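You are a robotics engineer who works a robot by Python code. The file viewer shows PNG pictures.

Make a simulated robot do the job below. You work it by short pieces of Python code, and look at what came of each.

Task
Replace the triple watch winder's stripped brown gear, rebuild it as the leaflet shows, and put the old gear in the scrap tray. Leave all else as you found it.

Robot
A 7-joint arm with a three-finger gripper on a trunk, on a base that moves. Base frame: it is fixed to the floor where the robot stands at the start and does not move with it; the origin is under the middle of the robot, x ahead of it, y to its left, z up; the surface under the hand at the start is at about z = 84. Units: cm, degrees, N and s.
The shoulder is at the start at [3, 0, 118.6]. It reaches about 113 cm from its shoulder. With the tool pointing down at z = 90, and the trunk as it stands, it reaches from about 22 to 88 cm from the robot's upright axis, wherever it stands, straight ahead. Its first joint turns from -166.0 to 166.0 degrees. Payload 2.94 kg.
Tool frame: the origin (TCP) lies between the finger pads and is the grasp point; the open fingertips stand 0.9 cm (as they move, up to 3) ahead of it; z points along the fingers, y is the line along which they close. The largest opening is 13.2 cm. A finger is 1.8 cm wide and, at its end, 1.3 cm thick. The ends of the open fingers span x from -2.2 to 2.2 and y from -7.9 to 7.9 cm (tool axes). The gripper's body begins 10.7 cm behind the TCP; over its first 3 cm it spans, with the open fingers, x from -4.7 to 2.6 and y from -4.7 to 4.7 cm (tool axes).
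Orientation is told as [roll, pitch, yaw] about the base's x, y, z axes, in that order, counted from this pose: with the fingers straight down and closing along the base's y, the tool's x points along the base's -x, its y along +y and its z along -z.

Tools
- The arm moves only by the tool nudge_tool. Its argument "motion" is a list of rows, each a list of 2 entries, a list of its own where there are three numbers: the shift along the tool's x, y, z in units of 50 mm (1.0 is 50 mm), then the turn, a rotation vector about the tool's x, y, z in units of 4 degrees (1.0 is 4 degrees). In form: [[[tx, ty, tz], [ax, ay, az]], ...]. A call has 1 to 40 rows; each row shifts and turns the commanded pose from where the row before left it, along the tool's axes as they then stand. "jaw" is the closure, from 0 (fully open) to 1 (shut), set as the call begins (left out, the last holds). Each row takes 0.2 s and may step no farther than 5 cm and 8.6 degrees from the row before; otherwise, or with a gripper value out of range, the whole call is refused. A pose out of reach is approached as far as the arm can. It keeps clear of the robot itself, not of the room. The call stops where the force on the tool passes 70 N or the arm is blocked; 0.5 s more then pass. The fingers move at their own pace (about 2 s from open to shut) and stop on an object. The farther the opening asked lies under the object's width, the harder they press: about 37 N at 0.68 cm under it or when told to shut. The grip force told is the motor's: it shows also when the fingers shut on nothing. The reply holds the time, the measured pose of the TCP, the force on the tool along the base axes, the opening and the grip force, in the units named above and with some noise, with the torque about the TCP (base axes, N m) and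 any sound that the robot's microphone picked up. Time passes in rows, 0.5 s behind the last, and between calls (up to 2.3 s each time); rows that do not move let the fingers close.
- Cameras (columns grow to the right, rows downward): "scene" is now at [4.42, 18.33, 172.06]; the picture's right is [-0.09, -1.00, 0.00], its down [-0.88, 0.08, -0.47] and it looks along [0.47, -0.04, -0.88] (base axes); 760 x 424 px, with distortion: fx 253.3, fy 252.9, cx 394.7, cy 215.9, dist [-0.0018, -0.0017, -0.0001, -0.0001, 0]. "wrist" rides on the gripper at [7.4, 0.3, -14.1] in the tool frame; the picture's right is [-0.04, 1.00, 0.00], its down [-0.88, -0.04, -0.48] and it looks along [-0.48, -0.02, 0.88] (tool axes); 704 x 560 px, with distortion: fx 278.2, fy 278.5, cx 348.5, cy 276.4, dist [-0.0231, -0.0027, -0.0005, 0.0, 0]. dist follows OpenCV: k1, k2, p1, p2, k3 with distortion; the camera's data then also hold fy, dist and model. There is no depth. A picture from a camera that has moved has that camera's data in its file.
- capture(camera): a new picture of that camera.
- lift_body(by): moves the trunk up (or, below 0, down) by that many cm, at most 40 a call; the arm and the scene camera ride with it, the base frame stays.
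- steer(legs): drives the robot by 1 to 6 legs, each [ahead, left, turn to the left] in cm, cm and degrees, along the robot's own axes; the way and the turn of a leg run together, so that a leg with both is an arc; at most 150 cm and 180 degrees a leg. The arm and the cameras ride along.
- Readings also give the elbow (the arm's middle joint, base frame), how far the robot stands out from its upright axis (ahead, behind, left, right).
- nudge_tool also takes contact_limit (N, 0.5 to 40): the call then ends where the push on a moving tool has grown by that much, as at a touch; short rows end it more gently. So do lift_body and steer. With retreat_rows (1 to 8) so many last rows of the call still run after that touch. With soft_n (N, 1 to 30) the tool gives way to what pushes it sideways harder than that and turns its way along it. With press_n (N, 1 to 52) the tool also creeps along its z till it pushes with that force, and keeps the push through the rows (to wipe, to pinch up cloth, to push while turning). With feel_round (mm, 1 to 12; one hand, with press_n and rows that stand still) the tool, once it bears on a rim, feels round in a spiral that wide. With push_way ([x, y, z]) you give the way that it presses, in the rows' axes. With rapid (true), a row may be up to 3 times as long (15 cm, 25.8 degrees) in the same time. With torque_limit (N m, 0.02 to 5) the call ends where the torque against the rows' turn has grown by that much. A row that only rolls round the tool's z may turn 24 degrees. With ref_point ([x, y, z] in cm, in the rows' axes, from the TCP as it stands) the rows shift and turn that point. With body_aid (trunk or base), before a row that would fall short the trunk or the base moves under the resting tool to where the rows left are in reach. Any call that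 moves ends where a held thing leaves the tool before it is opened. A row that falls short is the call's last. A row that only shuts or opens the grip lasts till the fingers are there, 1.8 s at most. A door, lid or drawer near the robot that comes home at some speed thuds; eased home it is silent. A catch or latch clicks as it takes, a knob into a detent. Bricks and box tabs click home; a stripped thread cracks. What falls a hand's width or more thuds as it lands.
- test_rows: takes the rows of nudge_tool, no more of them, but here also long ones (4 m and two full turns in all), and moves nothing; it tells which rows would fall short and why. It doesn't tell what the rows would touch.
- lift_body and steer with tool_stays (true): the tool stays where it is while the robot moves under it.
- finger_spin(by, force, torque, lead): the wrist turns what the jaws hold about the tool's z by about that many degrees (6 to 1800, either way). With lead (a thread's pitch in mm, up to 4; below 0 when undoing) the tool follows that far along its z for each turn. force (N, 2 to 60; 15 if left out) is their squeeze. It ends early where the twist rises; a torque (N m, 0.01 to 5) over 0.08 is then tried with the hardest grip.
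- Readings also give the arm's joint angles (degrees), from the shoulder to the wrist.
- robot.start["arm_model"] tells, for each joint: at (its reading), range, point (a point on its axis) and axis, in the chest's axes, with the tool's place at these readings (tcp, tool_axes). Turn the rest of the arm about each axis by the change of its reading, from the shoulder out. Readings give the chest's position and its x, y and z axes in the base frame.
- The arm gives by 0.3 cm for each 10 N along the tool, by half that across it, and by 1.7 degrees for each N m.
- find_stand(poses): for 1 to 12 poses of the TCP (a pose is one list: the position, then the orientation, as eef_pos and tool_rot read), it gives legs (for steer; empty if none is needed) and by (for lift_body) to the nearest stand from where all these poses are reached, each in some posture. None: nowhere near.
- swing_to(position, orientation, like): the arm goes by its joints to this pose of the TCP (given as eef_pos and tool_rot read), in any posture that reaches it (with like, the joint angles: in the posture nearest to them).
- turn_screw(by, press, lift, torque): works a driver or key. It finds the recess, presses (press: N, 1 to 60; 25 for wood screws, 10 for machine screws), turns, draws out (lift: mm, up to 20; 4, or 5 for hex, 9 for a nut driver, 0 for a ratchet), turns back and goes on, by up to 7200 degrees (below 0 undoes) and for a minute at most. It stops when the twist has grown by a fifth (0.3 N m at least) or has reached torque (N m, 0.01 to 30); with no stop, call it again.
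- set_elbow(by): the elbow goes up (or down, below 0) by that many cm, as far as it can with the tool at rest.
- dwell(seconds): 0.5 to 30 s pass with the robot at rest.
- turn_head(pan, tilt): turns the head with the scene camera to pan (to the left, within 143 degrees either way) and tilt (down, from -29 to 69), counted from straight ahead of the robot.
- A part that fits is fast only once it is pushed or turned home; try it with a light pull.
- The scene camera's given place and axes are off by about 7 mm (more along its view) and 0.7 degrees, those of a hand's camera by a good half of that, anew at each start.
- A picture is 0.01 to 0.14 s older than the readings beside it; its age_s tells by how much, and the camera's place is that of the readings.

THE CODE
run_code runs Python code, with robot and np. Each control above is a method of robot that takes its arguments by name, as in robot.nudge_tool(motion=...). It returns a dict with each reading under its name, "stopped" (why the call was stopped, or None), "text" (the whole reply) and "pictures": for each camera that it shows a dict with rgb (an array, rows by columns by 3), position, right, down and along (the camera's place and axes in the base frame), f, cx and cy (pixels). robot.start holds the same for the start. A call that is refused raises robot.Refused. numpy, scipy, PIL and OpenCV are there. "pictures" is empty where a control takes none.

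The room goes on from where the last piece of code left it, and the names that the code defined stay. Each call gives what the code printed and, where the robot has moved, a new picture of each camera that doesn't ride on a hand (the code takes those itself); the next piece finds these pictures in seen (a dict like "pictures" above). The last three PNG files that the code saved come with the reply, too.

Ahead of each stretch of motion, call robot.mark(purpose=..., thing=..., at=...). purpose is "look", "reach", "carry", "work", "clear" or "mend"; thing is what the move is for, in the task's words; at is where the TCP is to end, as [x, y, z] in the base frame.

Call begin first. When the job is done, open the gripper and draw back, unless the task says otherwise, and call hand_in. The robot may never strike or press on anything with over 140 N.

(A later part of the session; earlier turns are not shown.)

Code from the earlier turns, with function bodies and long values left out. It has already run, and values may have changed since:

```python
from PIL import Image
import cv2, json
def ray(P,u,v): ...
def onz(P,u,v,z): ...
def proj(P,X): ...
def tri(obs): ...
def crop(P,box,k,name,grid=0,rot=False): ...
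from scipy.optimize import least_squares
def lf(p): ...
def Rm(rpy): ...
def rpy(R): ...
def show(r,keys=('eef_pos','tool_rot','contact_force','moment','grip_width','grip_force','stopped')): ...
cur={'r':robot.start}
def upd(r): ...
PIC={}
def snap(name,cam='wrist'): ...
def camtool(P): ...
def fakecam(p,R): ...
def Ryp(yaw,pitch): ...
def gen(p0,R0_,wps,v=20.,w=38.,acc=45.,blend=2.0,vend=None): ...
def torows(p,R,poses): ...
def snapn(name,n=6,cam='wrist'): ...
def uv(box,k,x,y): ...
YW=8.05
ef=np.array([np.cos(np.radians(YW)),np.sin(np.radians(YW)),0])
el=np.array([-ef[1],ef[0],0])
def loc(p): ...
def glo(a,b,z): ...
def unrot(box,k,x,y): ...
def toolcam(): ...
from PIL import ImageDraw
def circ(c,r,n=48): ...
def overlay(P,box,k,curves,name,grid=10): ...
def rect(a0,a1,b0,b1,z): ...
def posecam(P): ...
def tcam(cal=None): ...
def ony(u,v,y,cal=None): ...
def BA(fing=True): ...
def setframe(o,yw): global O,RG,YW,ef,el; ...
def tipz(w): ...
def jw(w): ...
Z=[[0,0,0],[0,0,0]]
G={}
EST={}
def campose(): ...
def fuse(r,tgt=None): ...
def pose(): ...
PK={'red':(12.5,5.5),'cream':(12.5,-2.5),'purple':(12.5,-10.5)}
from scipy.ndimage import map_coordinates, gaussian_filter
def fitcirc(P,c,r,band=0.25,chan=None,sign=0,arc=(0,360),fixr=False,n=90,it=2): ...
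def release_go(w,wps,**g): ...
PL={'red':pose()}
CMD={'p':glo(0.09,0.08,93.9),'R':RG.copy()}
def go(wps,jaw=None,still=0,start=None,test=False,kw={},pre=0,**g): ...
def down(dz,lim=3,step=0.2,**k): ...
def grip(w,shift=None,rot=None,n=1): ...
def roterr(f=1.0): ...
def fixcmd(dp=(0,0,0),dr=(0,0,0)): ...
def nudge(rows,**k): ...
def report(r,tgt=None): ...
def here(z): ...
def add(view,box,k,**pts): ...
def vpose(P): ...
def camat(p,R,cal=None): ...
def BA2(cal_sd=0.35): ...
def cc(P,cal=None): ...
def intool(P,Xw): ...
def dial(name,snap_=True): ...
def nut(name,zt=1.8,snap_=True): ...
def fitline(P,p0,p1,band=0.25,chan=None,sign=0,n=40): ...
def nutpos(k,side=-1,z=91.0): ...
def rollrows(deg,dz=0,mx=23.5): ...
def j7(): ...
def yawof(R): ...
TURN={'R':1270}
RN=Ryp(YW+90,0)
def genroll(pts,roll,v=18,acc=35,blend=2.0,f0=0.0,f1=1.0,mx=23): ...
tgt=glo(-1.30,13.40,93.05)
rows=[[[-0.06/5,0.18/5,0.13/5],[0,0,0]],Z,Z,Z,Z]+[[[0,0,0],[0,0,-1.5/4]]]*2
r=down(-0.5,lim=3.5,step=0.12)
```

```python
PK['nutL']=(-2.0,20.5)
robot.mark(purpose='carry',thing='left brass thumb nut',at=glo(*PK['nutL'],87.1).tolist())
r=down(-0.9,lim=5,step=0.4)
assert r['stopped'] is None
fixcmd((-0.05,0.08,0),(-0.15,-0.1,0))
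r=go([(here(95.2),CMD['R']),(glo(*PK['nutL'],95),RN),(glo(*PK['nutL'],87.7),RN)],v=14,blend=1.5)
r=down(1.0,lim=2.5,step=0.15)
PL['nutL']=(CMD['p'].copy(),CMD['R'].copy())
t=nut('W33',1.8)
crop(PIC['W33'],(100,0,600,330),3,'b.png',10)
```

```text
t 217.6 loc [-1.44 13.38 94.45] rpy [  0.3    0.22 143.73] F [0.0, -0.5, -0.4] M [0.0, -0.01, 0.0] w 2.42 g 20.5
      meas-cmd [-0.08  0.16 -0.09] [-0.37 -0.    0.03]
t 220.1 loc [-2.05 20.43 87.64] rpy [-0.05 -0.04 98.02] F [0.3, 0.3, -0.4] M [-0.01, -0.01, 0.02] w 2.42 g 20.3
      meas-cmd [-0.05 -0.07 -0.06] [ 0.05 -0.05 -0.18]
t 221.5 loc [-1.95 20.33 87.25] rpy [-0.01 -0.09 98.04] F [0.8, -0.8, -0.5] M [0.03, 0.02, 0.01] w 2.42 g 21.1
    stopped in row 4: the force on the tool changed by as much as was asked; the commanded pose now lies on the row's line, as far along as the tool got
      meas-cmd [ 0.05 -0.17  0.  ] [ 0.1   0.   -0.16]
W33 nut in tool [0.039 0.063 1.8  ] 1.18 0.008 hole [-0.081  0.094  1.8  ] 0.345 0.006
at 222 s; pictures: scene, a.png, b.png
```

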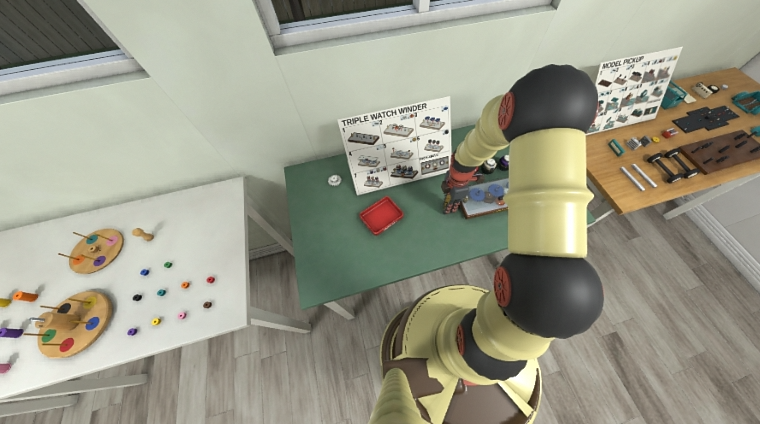

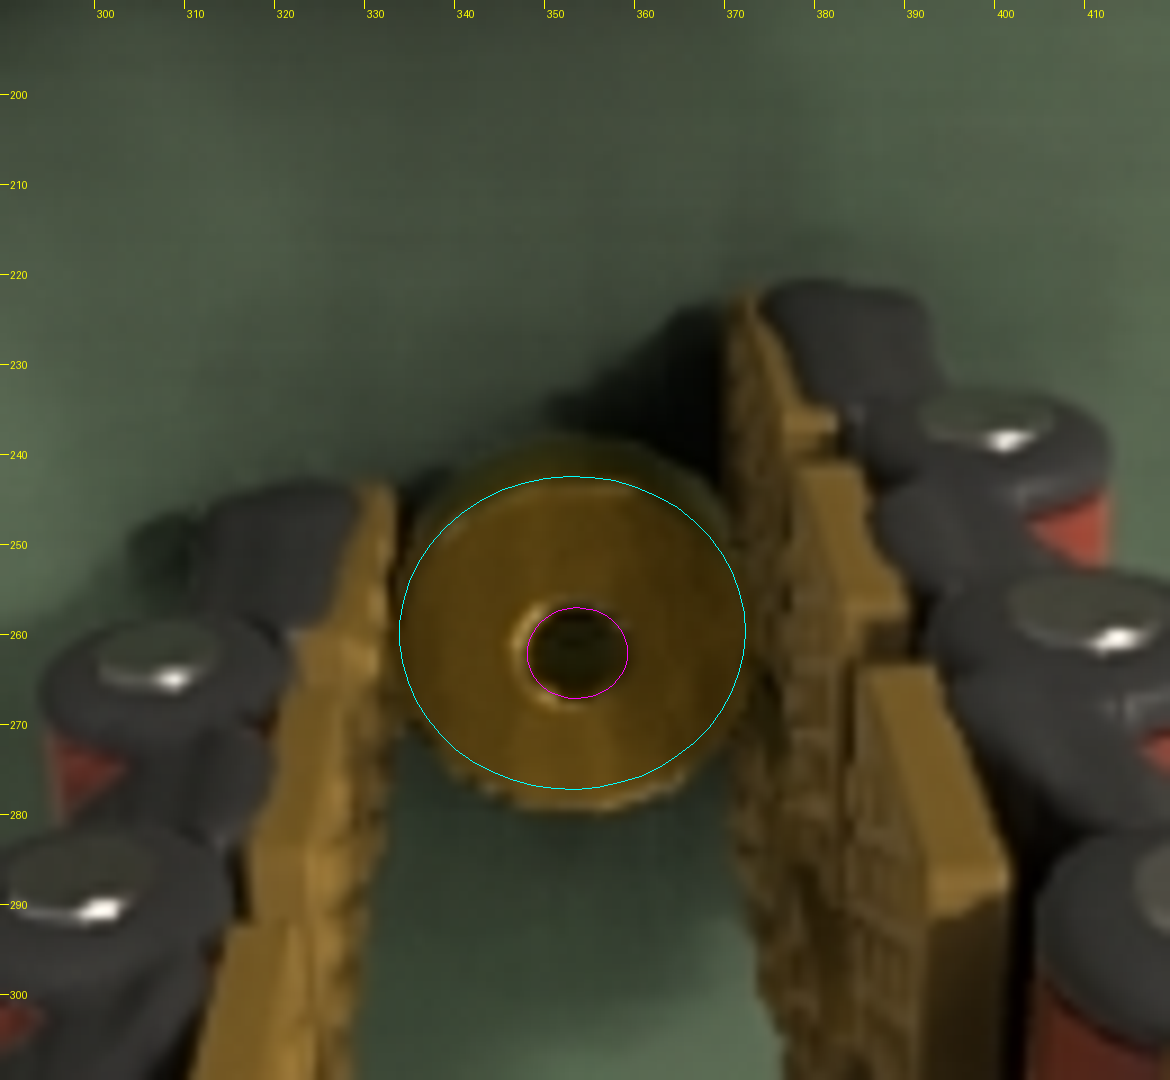

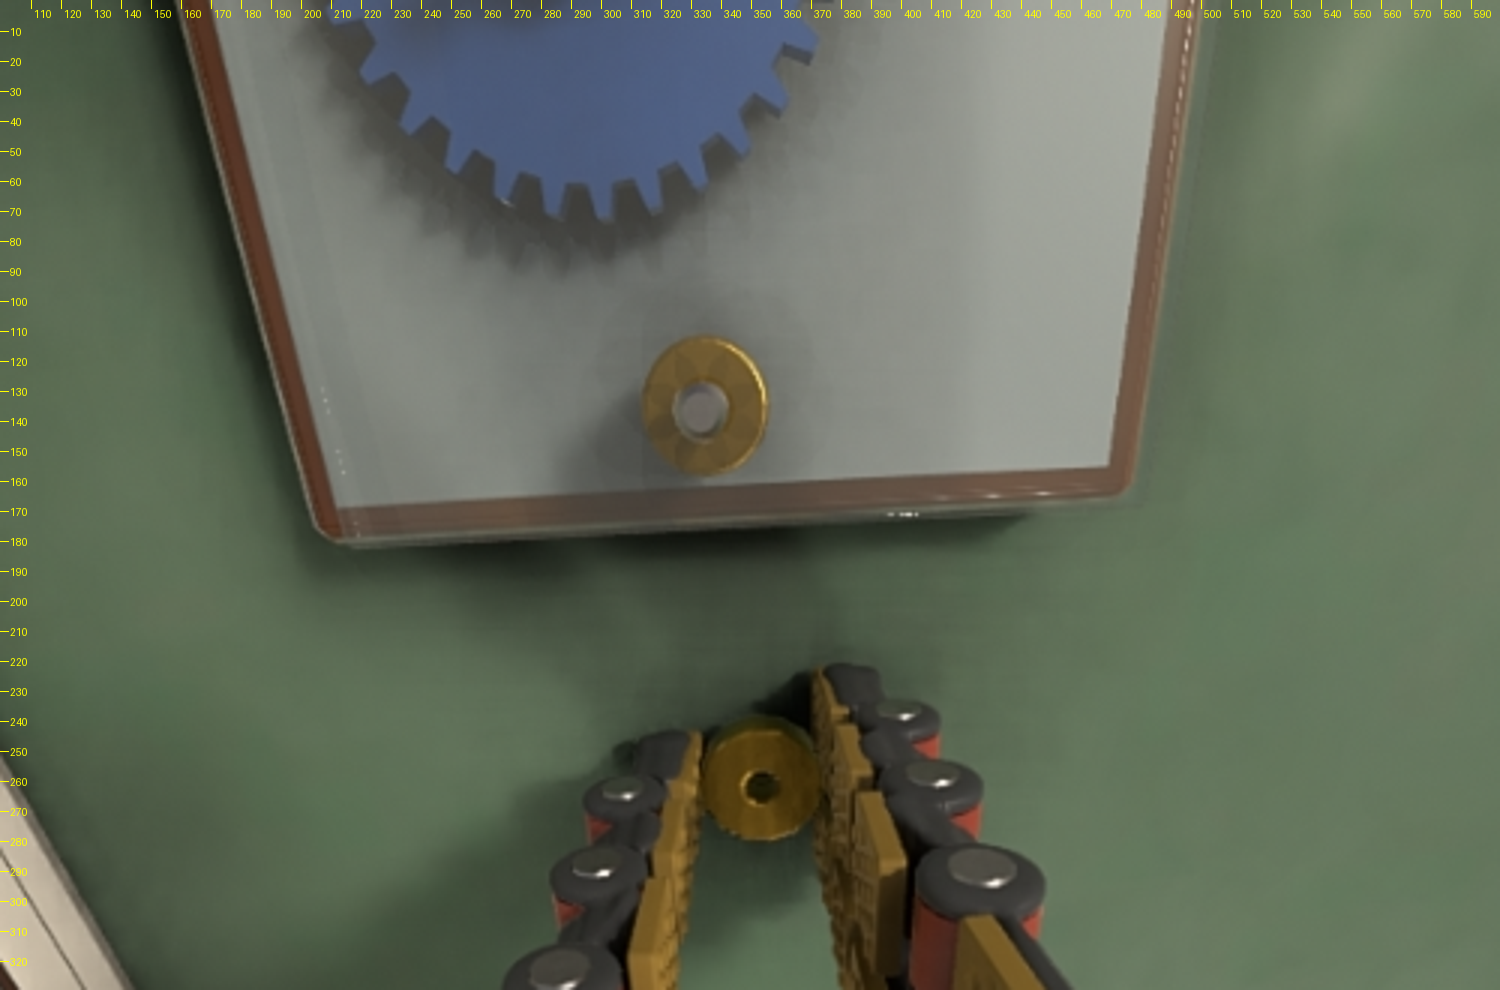

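```python
robot.mark(purpose='clear',thing='left brass thumb nut',at=here(92).tolist())
r=grip(3.7,[0,0,-0.04])
tgt=glo(-5.0,-0.05,93.05)
robot.mark(purpose='reach',thing='clear cover',at=tgt.tolist())
r=go([(here(96.5),RN),(glo(-5,-0.05,97.3),RN),(tgt,RN)],v=18,acc=35,still=1)
P=snapn('W34',5)
cv=[rect(-5.55,-4.4,-2.2,2.1,91.1),rect(-7.55,4.85,-14.65,14.55,86.75)]
overlay(cc(P),(260,170,440,330),7,cv,'a.png')
Image.fromarray(P['rgb']).resize((1408,1120),Image.BICUBIC).save('b.png')
```

```text
t 222.4 loc [-2.07 20.46 87.31] rpy [ 0.02 -0.08 98.08] F [0.2, 0.4, -0.3] M [0.02, 0.04, 0.01] w 3.69 g 0.0
      meas-cmd [-0.07 -0.04  0.02] [ 0.08  0.03 -0.12]
t 225.9 loc [-5.03 -0.34 93.12] rpy [-0.02 -0.16 98.1 ] F [-0.5, -0.4, 0.4] M [-0.04, -0.01, 0.02] w 3.69 g 0.1
      meas-cmd [-0.03 -0.29  0.07] [ 0.16  0.   -0.1 ]
at 226 s; pictures: scene, a.png, b.png
```

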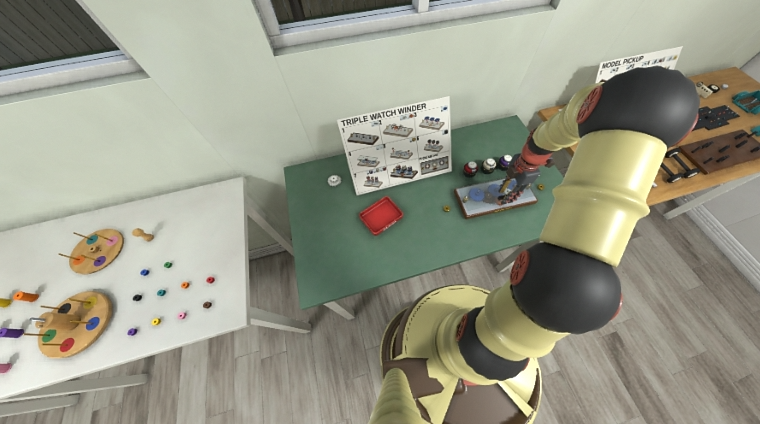

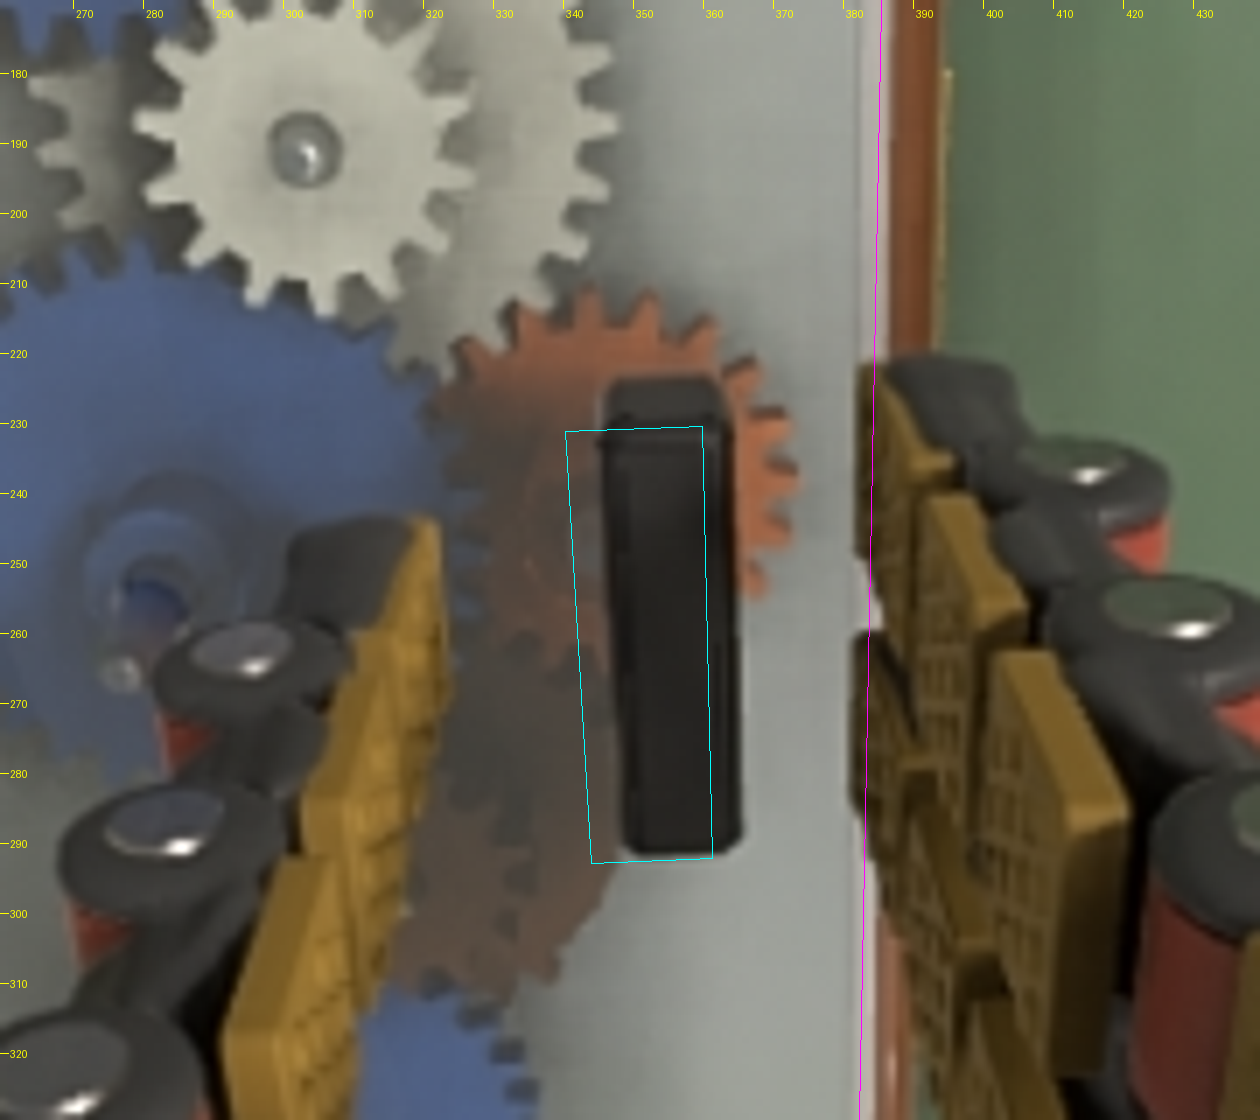

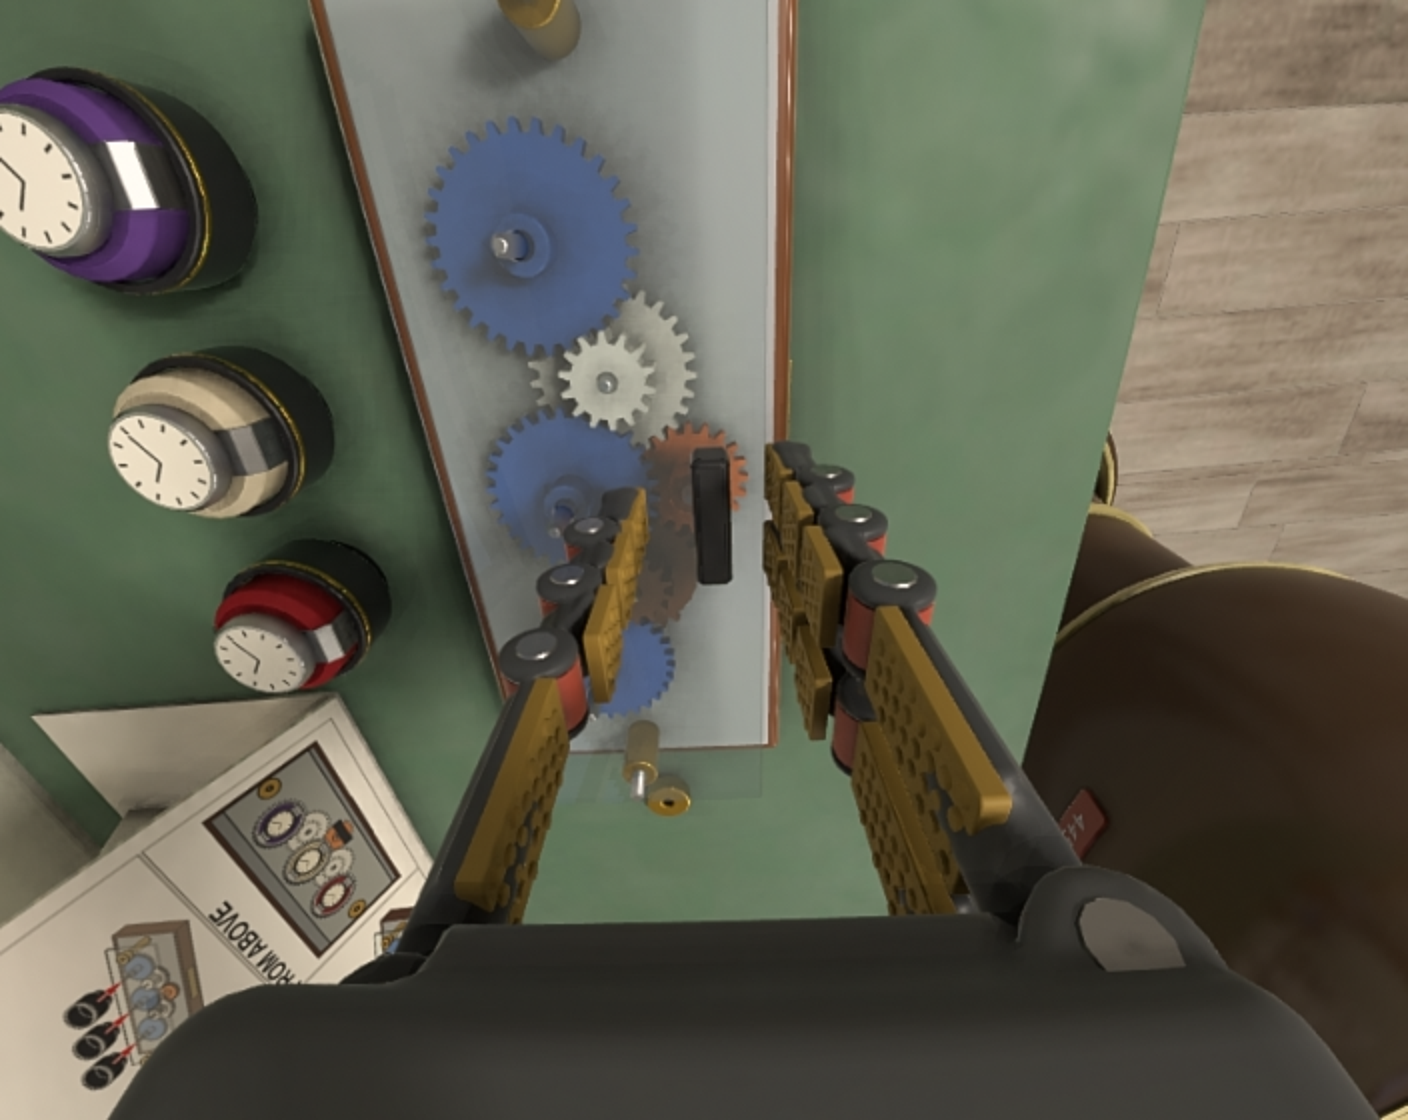

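```python
PA0,PA1,PB,PZ=-7.46,4.93,14.59,86.75
def winder(k,sides='FBLR',fitz=False,verbose=True,init=(0,0,0),band0=0.4,img=None):
    """offset of the winder (da,db,dyaw[,dz]) in the local frame, seen from the fused pose of picture k"""
    P=cc(k);x=np.array(list(init)+[0.0])
    def T(a,b,x):
        c,s=np.cos(np.radians(x[2])),np.sin(np.radians(x[2]));return glo(c*a-s*b+x[0],s*a+c*b+x[1],PZ+x[3])
    segs={'F':((PA0,-PB),(PA0,PB),-1),'B':((PA1,-PB),(PA1,PB),1),'L':((PA0,PB),(PA1,PB),-1),'R':((PA0,-PB),(PA1,-PB),1)}
    rgb=P['rgb'].astype(float)
    for band in(band0,0.2):
        E=[]
        for s in sides:
            q0,q1,sg=segs[s];n=120 if s in'FB' else 50
            e,st,base,nn=fitline(P,T(*q0,x),T(*q1,x),band=band,chan=(-0.5,0.5,1),sign=sg,n=n)
            pts=base+e[:,None]*nn;q=proj(P,pts);qi=proj(P,pts+sg*nn*0.3);qo=proj(P,pts-sg*nn*0.17)
            ok=(q[:,0]>4)&(q[:,0]<700)&(q[:,1]>4)&(q[:,1]<455)&((pts-P['position'])@P['along']>8)
            def col(qq): return rgb[np.clip(qq[:,1].round().astype(int),0,559),np.clip(qq[:,0].round().astype(int),0,703)]
            ci,co=col(qi),col(qo)
            ok&=(np.abs(ci[:,0]-ci[:,2])<0.16*ci.mean(1))&(ci.mean(1)>70)&(co[:,0]>co[:,2]*1.2)&(co[:,1]<0.85*co[:,0])&(co[:,1]-co[:,2]<0.8*(co[:,0]-co[:,1])+8)
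            E+=[(s,qq,ray(P,*qq)) for qq in q[ok]]
        def f(y):
            xx=np.array([y[0],y[1],y[2],y[3] if fitz else 0]);c,s_=np.cos(np.radians(xx[2])),np.sin(np.radians(xx[2]));o=[]
            for s,qq,d in E:
                L=loc(P['position']+d*(PZ+xx[3]-P['position'][2])/d[2])[:2]-xx[:2];a,b=c*L[0]+s_*L[1],-s_*L[0]+c*L[1]
                o.append({'F':a-PA0,'B':a-PA1,'L':b-PB,'R':b+PB}[s])
            return np.array(o+list(0.01*np.array(y)))
        r=least_squares(f,x,loss='cauchy',f_scale=0.03);x=r.x.copy();x[3]*=fitz
    if verbose: print(k,'winder',x.round(3),{s:sum(1 for e in E if e[0]==s) for s in sides},'res',np.median(np.abs(r.fun)).round(3))
    return x
for k in('W3','W7','W12','W16','W24','W33','W34'):
    winder(k);winder(k,fitz=True)
def ontz(u,v,z):
    P=tcam();d=ray(P,u,v);return P['position']+d*(z-P['position'][2])/d[2]
hb=(260,170)
for q in[(601,445),(735,445),(623,845),(743,835),(668,428),(683,853)]: print(ontz(*uv(hb,7,*q),2.0).round(2))
```

```text
W3 winder [-0.068  0.006  0.067  0.   ] {'F': 103, 'B': 113, 'L': 41, 'R': 0} res 0.018
W3 winder [-0.068  0.009  0.058  0.111] {'F': 108, 'B': 112, 'L': 41, 'R': 0} res 0.012
W7 winder [ 0.022 -0.038  0.12   0.   ] {'F': 68, 'B': 100, 'L': 0, 'R': 1} res 0.009
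W7 winder [ 0.022 -0.047  0.123 -0.008] {'F': 68, 'B': 100, 'L': 0, 'R': 1} res 0.008
W12 winder [-0.005  0.095  0.036  0.   ] {'F': 45, 'B': 70, 'L': 0, 'R': 16} res 0.008
W12 winder [-0.006  0.08   0.065 -0.025] {'F': 45, 'B': 70, 'L': 0, 'R': 16} res 0.006
W16 winder [-0.061 -0.031  0.104  0.   ] {'F': 61, 'B': 58, 'L': 0, 'R': 33} res 0.006
W16 winder [-0.061 -0.028  0.103  0.008] {'F': 61, 'B': 58, 'L': 0, 'R': 33} res 0.006
W24 winder [ 0.075 -0.14   0.017  0.   ] {'F': 17, 'B': 30, 'L': 0, 'R': 36} res 0.006
W24 winder [ 0.075 -0.136  0.027 -0.013] {'F': 19, 'B': 30, 'L': 0, 'R': 36} res 0.005
code50:17: RuntimeWarning: invalid value encountered in cast
  def col(qq): return rgb[np.clip(qq[:,1].round().astype(int),0,559),np.clip(qq[:,0].round().astype(int),0,703)]
W33 winder [-0.116 -0.127  0.407  0.   ] {'F': 23, 'B': 24, 'L': 33, 'R': 0} res 0.009
W33 winder [-0.154 -0.115  0.391 -0.116] {'F': 23, 'B': 26, 'L': 34, 'R': 0} res 0.003
W34 winder [-0.178 -0.001  0.368  0.   ] {'F': 87, 'B': 90, 'L': 0, 'R': 0} res 0.011
W34 winder [-0.179 -0.001  0.358  0.01 ] {'F': 88, 'B': 90, 'L': 0, 'R': 0} res 0.011
[ 1.75 -0.34  2.  ]
[1.7 0.8 2. ]
[-2.22 -0.31  2.  ]
[-2.16  0.82  2.  ]
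[1.88 0.23 2.  ]
[-2.33  0.25  2.  ]
at 226 s; pictures: none, as the robot has not moved
```

```python
r=grip(0.45,[-0.08,0.19,0.25],[0,0,-0.42],n=1)
P=snapn('W35',4);winder('W35');G['cover']=(CMD['p'].copy(),CMD['R'].copy(),pose())
robot.mark(purpose='work',thing='clear cover',at=here(95.5).tolist())
r=down(-2.4,lim=8,step=0.3)
P=snapn('W36',4);winder('W36')
Image.fromarray(P['rgb']).resize((1408,1120),Image.BICUBIC).save('b.png')
```

```text
t 227.0 loc [-5.19 -0.09 92.92] rpy [-0.04 -0.19 98.53] F [0.3, 0.6, 0.0] M [0.13, -0.02, 0.04] w 1.17 g 19.6
      meas-cmd [-0.   -0.12  0.12] [ 0.2  -0.01 -0.09]
W35 winder [-0.164 -0.001  0.232  0.   ] {'F': 50, 'B': 114, 'L': 0, 'R': 0} res 0.01
t 229.1 loc [-5.08 -0.05 95.21] rpy [ 0.13 -0.17 98.48] F [0.3, 0.3, -1.8] M [0.0, 0.05, 0.01] w 1.17 g 25.3
      meas-cmd [ 0.11 -0.08  0.01] [ 0.15  0.15 -0.14]
W36 winder [-0.04  -0.     0.257  0.   ] {'F': 55, 'B': 65, 'L': 0, 'R': 0} res 0.013
at 229 s; pictures: scene, b.png
```

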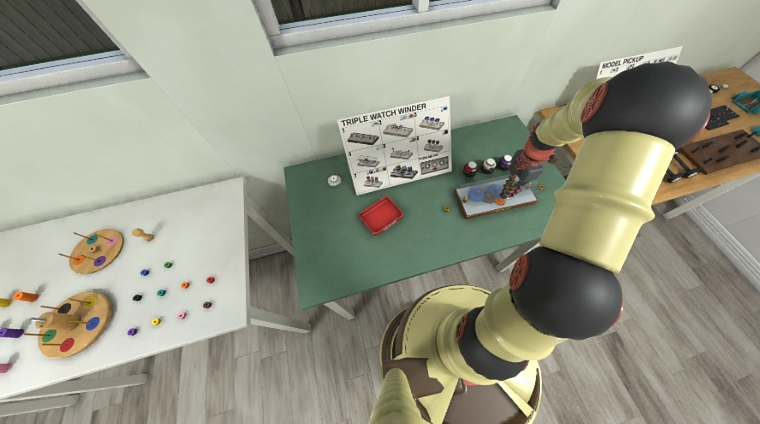

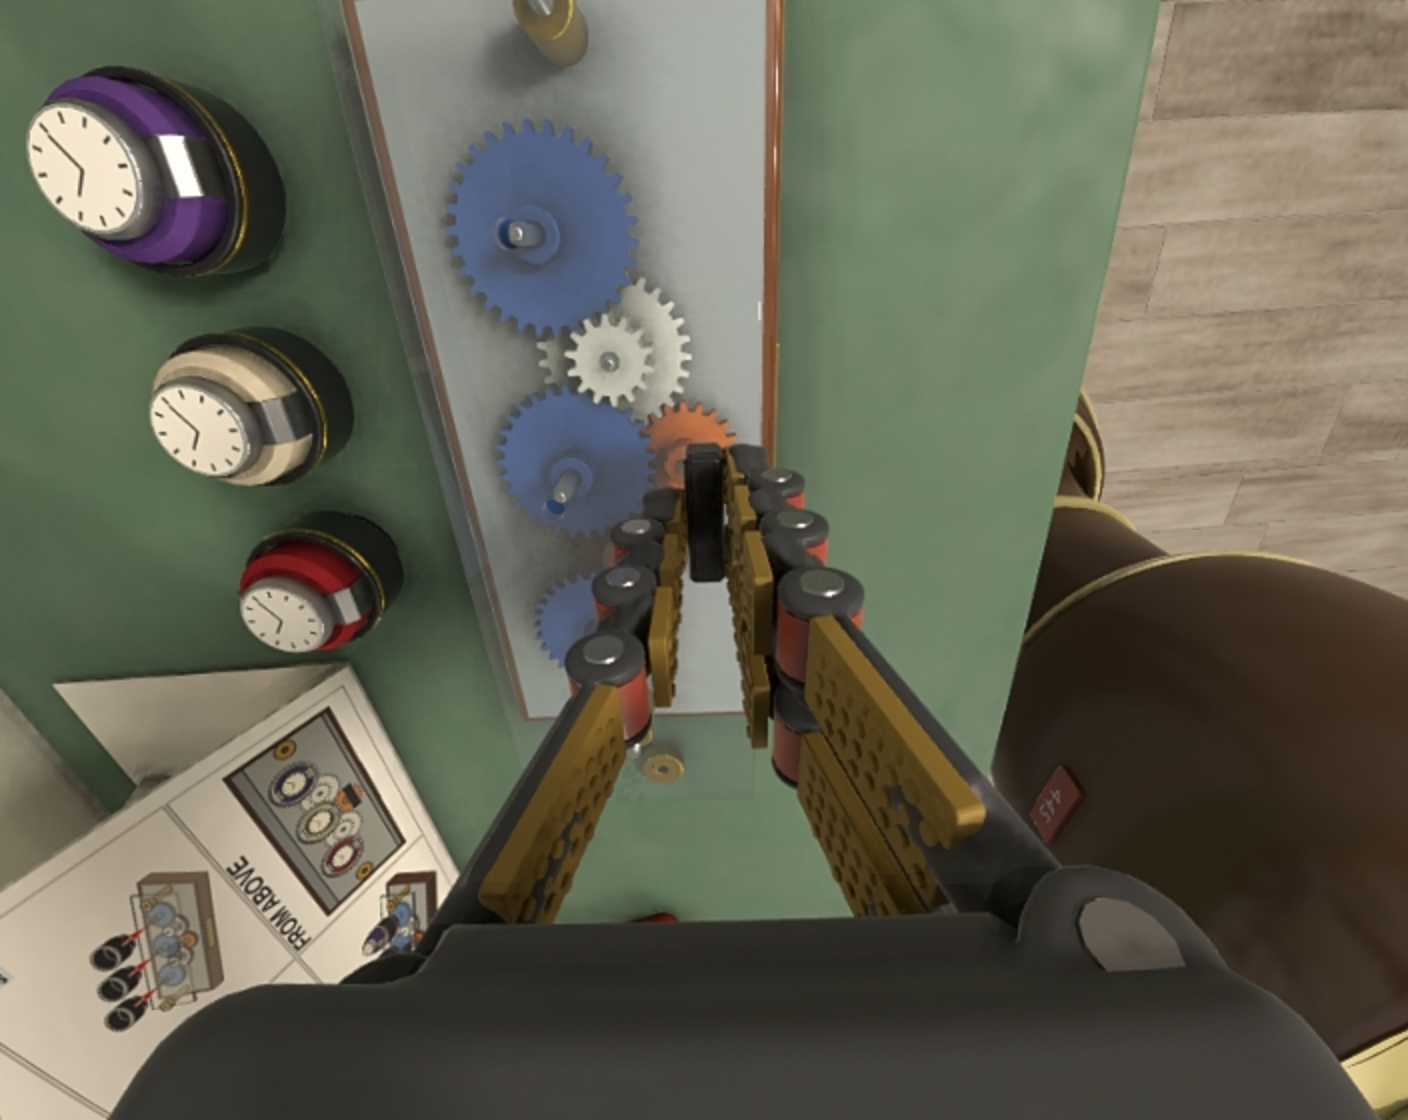

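```python
P=cc('W36')
for q in[(580,0),(495,395)]: print(loc(onz(P,*q,84.1)).round(1))
RC=CMD['R'].copy()
PK['cover']=(-17.9,4.0)
robot.mark(purpose='carry',thing='clear cover',at=glo(*PK['cover'],87.6).tolist())
wp=[(here(95.9),RC),(glo(*PK['cover'],95.5),RC),(glo(*PK['cover'],88.3),RC)]
go(wp,test=True)
r=go(wp,v=12,acc=25,blend=1.5)
r=down(1.2,lim=2.5,step=0.15)
PL['cover']=(CMD['p'].copy(),CMD['R'].copy(),pose())
P=snapn('W37',4)
Image.fromarray(P['rgb']).resize((1408,1120),Image.BICUBIC).save('b.png')
```

```text
[-21.2 -14.7  84.1]
[-23.9  25.3  84.1]
9 every row is in reach
t 231.9 loc [-17.99   4.08  88.39] rpy [ 0.09 -0.14 98.48] F [0.6, -1.2, -1.5] M [0.05, 0.05, 0.01] w 1.17 g 24.6
      meas-cmd [-0.09  0.08  0.09] [ 0.13  0.11 -0.13]
t 233.7 loc [-17.99   4.12  87.7 ] rpy [-0.11 -0.18 98.43] F [-0.8, 0.5, 0.0] M [0.16, 0.06, 0.03] w 1.17 g 24.8
    stopped in row 6: the force on the tool changed by as much as was asked; the commanded pose now lies on the row's line, as far along as the tool got
      meas-cmd [-0.09  0.12  0.  ] [ 0.19 -0.08 -0.19]
at 234 s; pictures: scene, b.png
```

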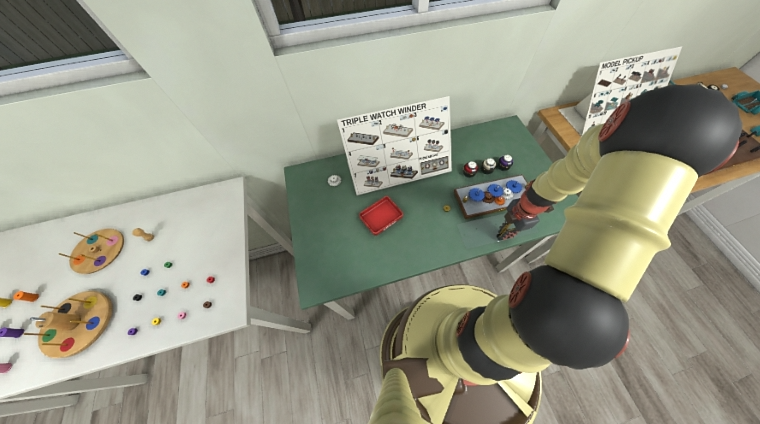

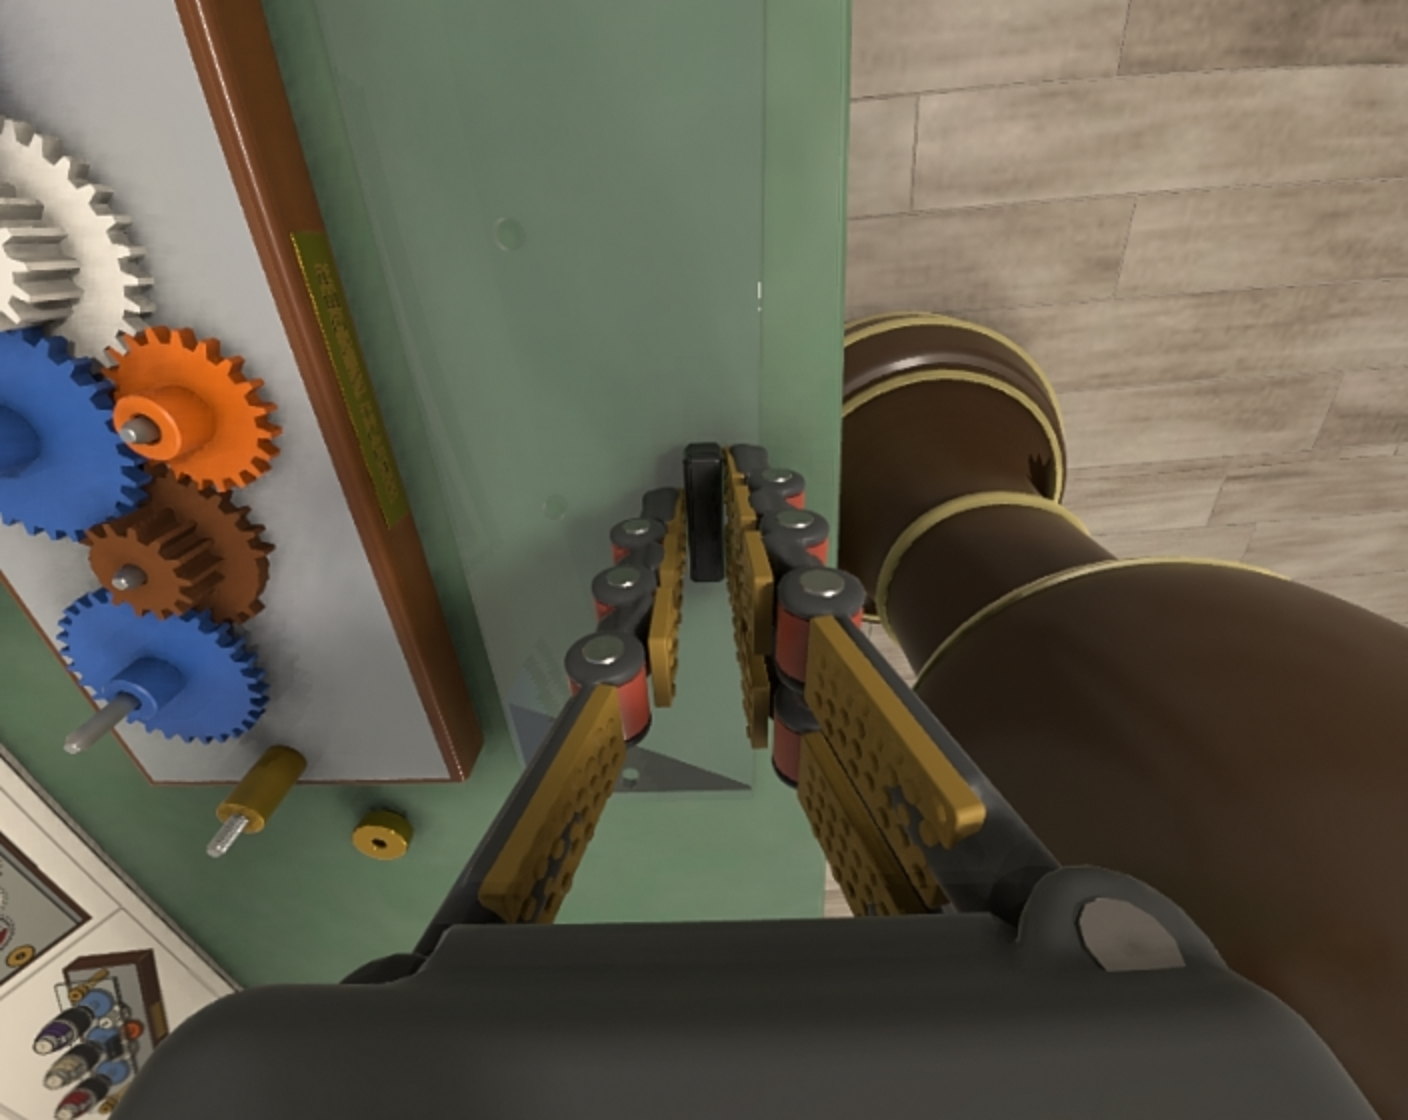

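```python
robot.mark(purpose='clear',thing='clear cover',at=here(92).tolist())
r=grip(3.0,[0,0,-0.04])
setframe(glo(-0.12,-0.04,0)[:2],YW+0.28);RN=Ryp(YW+90,0)
tgt=glo(-0.08,8.0,94.9)
robot.mark(purpose='reach',thing='left blue wheel',at=glo(0,8,91.1).tolist())
roll=yawof(CMD['R'])-(YW-90)
rows=genroll([here(95.5),glo(-4,7.2,97.5),tgt],roll,f0=0.08,f1=1.0,mx=8.5)+[Z]
print(len(rows),roll)
r=nudge(rows);print(r['joint angles'])
P=snapn('W38',6);winder('W38');winder('W38',fitz=True)
crop(P,(250,130,450,380),5,'a.png',10)
```

```text
t 234.7 loc [-17.99   4.13  87.74] rpy [-0.03 -0.21 98.42] F [0.4, 0.1, 2.3] M [-0.01, -0.03, -0.02] w 2.98 g 0.1
      meas-cmd [-0.09  0.13 -0.  ] [ 0.21 -0.   -0.2 ]
26 180.13999999999953
t 240.1 loc [-0.14  7.83 94.97] rpy [  0.14  -0.11 -81.68] F [0.5, 1.0, -0.6] M [0.01, 0.01, 0.02] w 2.98 g 0.0
      meas-cmd [-0.06 -0.17  0.07] [-0.09 -0.16 -0.16]
[20.1, 14.6, 34.6, 91.7, 0.1, 38.7, 61.7]
W38 winder [-0.096 -0.171 -0.012  0.   ] {'F': 71, 'B': 53, 'L': 48, 'R': 11} res 0.014
W38 winder [-0.096 -0.176 -0.013 -0.024] {'F': 72, 'B': 52, 'L': 48, 'R': 11} res 0.012
at 240 s; pictures: scene, a.png
```

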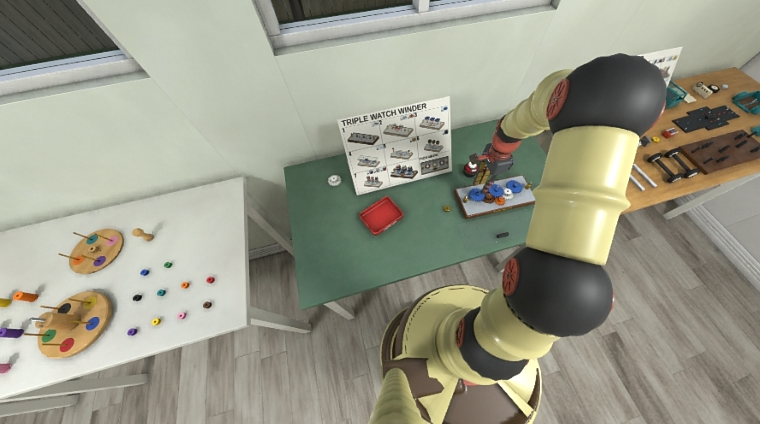

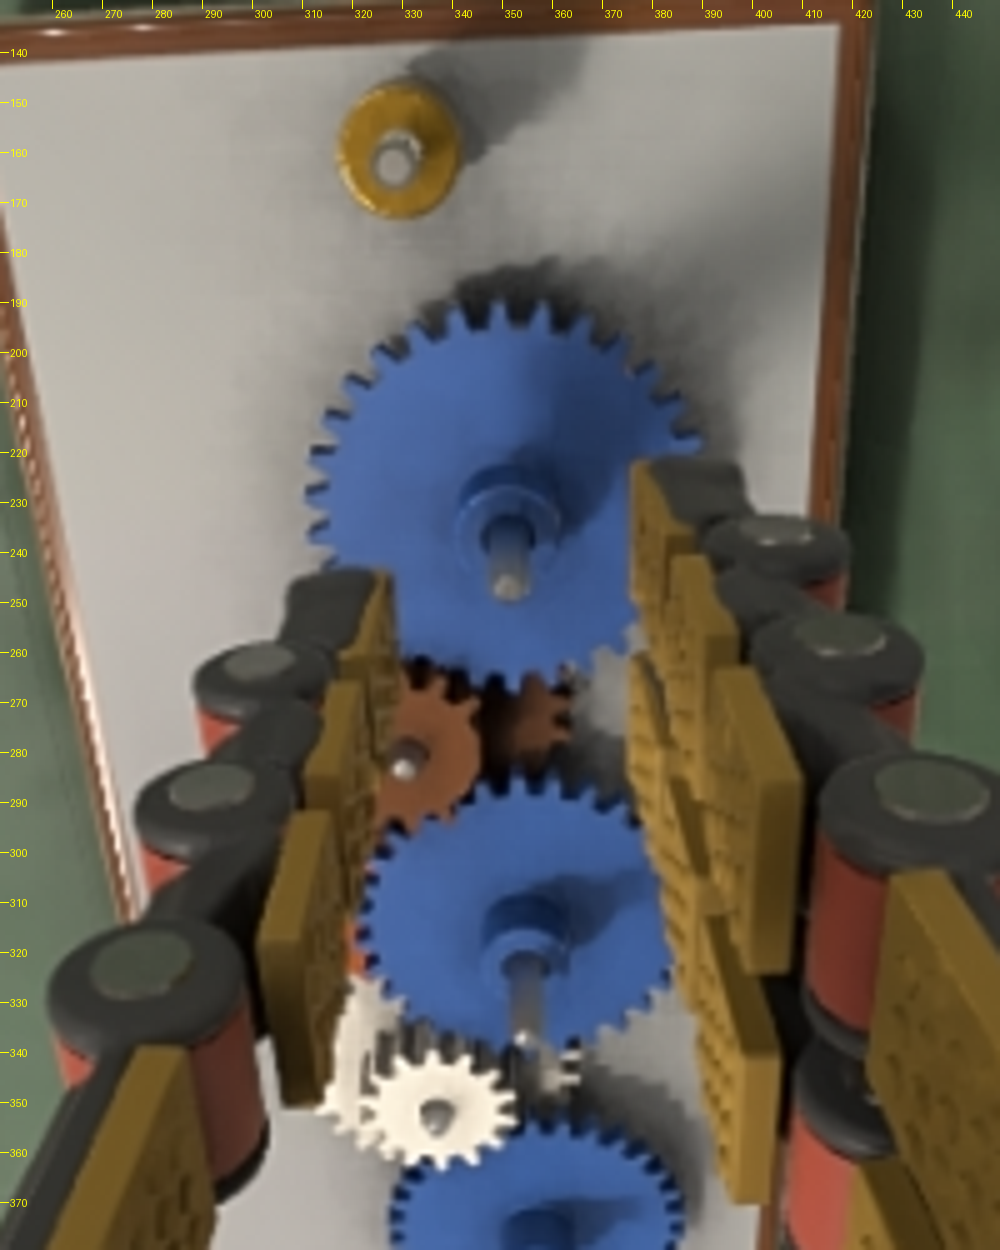

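```python
def fingermask(P):
    """mask of pixels that may be finger, from the opening"""
    w=P['gw'] if 'gw' in P else cur['r']['grip_width'];m=np.zeros((560,704),np.uint8);C=tcam();tz=tipz(w)
    for sg,x0,x1 in((1,-2.3,2.3),(-1,-1.0,1.0)):
        for (za,zb,ya,yb) in((tz,tz-2.4,-0.08,1.45),(tz-2.0,tz-7.5,-0.08,2.4)):
            pts=np.array([[x,sg*(w/2+y),z] for x in(x0-.1,x1+.1) for y in(ya,yb) for z in(za,zb)])
            cv2.fillConvexPoly(m,cv2.convexHull(proj(C,pts).round().astype(np.int32)),1)
        pts=np.array([[x,sg*(w/2+y),tz-6] for x in(x0-.2,x1+.2) for y in(-0.08,2.4)]+[[x,sg*y,-10.5] for x in(x0-.2,x1+.2) for y in(2.5,5.5)])
        cv2.fillConvexPoly(m,cv2.convexHull(proj(C,pts).round().astype(np.int32)),1)
    m[455:]=1;m[:2]=1;m[:,:2]=1;m[:,-2:]=1
    return m
def feat(P,kind):
    g=P['rgb'].astype(float)+3
    if kind=='blue': return g[...,2]-g[...,0]
    if kind=='orange': return g[...,0]-g[...,2]
    return g.mean(2)
def gearfit(k,c,N,rp,kind,arc=(0,360),band=0.4,ret=False,fixr=False):
    P=cc(k);img=gaussian_filter(feat(P,kind),0.5);fm=fingermask(PIC[k]);c=np.array(c,float)
    th=np.radians(np.arange(arc[0],arc[1],360/N/14));d=np.outer(np.cos(th),ef)+np.outer(np.sin(th),el);n=len(th)
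    for it in range(3):
        rr=rp+np.linspace(-band,band,41);pts=c+d[:,None,:]*rr[None,:,None];q=proj(P,pts.reshape(-1,3))
        val=map_coordinates(img,[q[:,1],q[:,0]],order=1,mode='nearest').reshape(n,-1)
        bad=map_coordinates(fm,[q[:,1],q[:,0]],order=0,mode='constant',cval=1).reshape(n,-1).max(1)>0
        hi=val[:,:4].mean(1);lo=val[:,-3:].mean(1);con=hi-lo
        fr=np.clip((val-lo[:,None])/np.maximum(con,1e-3)[:,None],0,1);re=rr[0]+(np.clip((fr-0.25)*2,0,1).sum(1)-.5)*(rr[1]-rr[0])
        ok=~bad&(con>max(0.45*np.percentile(con[~bad],80),8))
        A=np.stack([np.ones(n),np.cos(th),np.sin(th),np.cos(N*th),np.sin(N*th)],1)
        s=least_squares(lambda x:np.concatenate([(A@x-re)[ok],[(x[0]-rp)*(30 if fixr else 0)]]),[rp,0,0,0,0],loss='soft_l1',f_scale=0.05);x=s.x
        c=c+x[1]*ef+x[2]*el;rp=x[0]
    ph=np.degrees(np.arctan2(x[4],x[3]))/N
    return c,rp,ph,np.hypot(x[3],x[4]),ok.mean()
def outline(c,N,rp,ph,amp=0.17):
    t=np.radians(np.arange(0,360.1,360/N/8));r=rp+amp*np.clip(1.6*np.cos(N*(t-np.radians(ph))),-1,1)
    return np.array(c)+np.outer(r*np.cos(t),ef)+np.outer(r*np.sin(t),el)
def gw(k,x,a,b,z,N,rp,kind,**kw):
    c,s=np.cos(np.radians(x[2])),np.sin(np.radians(x[2]))
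    C,r_,ph,am,fr=gearfit(k,glo(c*a-s*b+x[0],s*a+c*b+x[1],z),N,rp,kind,**kw);L=loc(C)[:2]-x[:2]
    print(k,kind,N,'rel',np.array([c*L[0]+s*L[1],-s*L[0]+c*L[1]]).round(3),'r',round(r_,3),'ph',round(ph-x[2],2),'amp',round(am,2),'vis',round(fr,2),'cam',loc(cc(k)['position']).round(1));return C,r_,ph
WX={k:winder(k) for k in('W7','W10','W12','W16','W33','W34','W38')}
for k,b in(('W7',8),('W10',8),('W38',8),('W12',0),('W38',0),('W16',-8),('W12',-8),('W34',-8),('W34',0)):
    gw(k,WX[k],0,b,88.1,32,2.98,'blue')
```

```text
W7 winder [ 0.143  0.001 -0.16   0.   ] {'F': 67, 'B': 102, 'L': 0, 'R': 1} res 0.009
W10 winder [ 0.166 -0.013 -0.158  0.   ] {'F': 67, 'B': 77, 'L': 17, 'R': 3} res 0.017
W12 winder [ 0.116  0.135 -0.244  0.   ] {'F': 45, 'B': 70, 'L': 0, 'R': 16} res 0.008
W16 winder [ 0.059  0.008 -0.176  0.   ] {'F': 61, 'B': 58, 'L': 0, 'R': 33} res 0.006
W33 winder [ 0.003 -0.087  0.13   0.   ] {'F': 23, 'B': 25, 'L': 33, 'R': 0} res 0.01
W34 winder [-0.058 -0.     0.091  0.   ] {'F': 87, 'B': 90, 'L': 0, 'R': 0} res 0.01
W38 winder [-0.096 -0.171 -0.012  0.   ] {'F': 71, 'B': 53, 'L': 48, 'R': 11} res 0.014
W7 blue 32 rel [-0.046  7.971] r 2.886 ph 4.84 amp 0.01 vis 1.0 cam [  0.7   7.3 107.7]
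W10 blue 32 rel [-0.046  8.034] r 2.887 ph 4.58 amp 0.01 vis 1.0 cam [ -0.1   7.8 110. ]
W38 blue 32 rel [-0.04  8.07] r 2.951 ph 0.47 amp 0.07 vis 0.61 cam [ -0.1  15.3 108.6]
W12 blue 32 rel [-0.045  0.003] r 2.882 ph -5.38 amp 0.01 vis 1.0 cam [  0.2  -0.4 107.6]
W38 blue 32 rel [0.011 0.133] r 2.948 ph 0.14 amp 0.04 vis 0.44 cam [ -0.1  15.3 108.6]
W16 blue 32 rel [-0.05  -7.995] r 2.894 ph 5.74 amp 0.0 vis 1.0 cam [ -1.3  -5.9 110.2]
W12 blue 32 rel [-0.063 -8.108] r 3.101 ph -0.28 amp 0.09 vis 0.54 cam [  0.2  -0.4 107.6]
W34 blue 32 rel [-0.084 -8.023] r 2.895 ph -4.36 amp 0.02 vis 1.0 cam [ -5.   -7.7 106.8]
W34 blue 32 rel [-0.062 -0.055] r 2.899 ph -5.04 amp 0.01 vis 0.57 cam [ -5.   -7.7 106.8]
at 240 s; pictures: none, as the robot has not moved
```

```python
def unwrap(k,c,r0,r1,name=None):
    P=cc(k);th=np.radians(np.arange(0,360,0.25));rr=np.linspace(r1,r0,int((r1-r0)*80));d=np.outer(np.cos(th),ef)+np.outer(np.sin(th),el)
    q=proj(P,(np.array(c)+rr[:,None,None]*d[None]).reshape(-1,3))
    return np.stack([map_coordinates(P['rgb'][...,j].astype(float),[q[:,1],q[:,0]],order=3,mode='nearest').reshape(len(rr),-1) for j in range(3)],2).clip(0,255).astype(np.uint8)
def wpt(k,a,b,z):
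    x=WX[k];c,s=np.cos(np.radians(x[2])),np.sin(np.radians(x[2]));return glo(c*a-s*b+x[0],s*a+c*b+x[1],z)
ims=[unwrap('W16',wpt('W16',-.05,-8,88.1),2.3,3.4),unwrap('W12',wpt('W12',-.05,0,88.1),2.3,3.4),unwrap('W7',wpt('W7',-.05,8,88.1),2.3,3.4),
unwrap('W16',wpt('W16',-1.95,-4,88.6),0.8,1.9),unwrap('W7',wpt('W7',-1.95,4,88.6),0.8,1.9),unwrap('W16',wpt('W16',-1.95,-4,87.3),1.9,3.1),unwrap('W34',wpt('W34',-1.95,-4,87.3),1.9,3.1),unwrap('W7',wpt('W7',-1.95,4,87.3),1.9,3.1),unwrap('W34',wpt('W34',-4.1,0,87.3),1.3,2.5)]
im=Image.fromarray(np.vstack([np.vstack([i,np.zeros((6,1440,3),np.uint8)]) for i in ims]));d=ImageDraw.Draw(im)
for t in range(0,360,30): d.text((t*4+2,0),str(t),fill='yellow');d.line([t*4,0,t*4,im.height],fill=(255,255,0),width=1)
im.save('a.png')
```

```text
at 240 s; pictures: a.png
```

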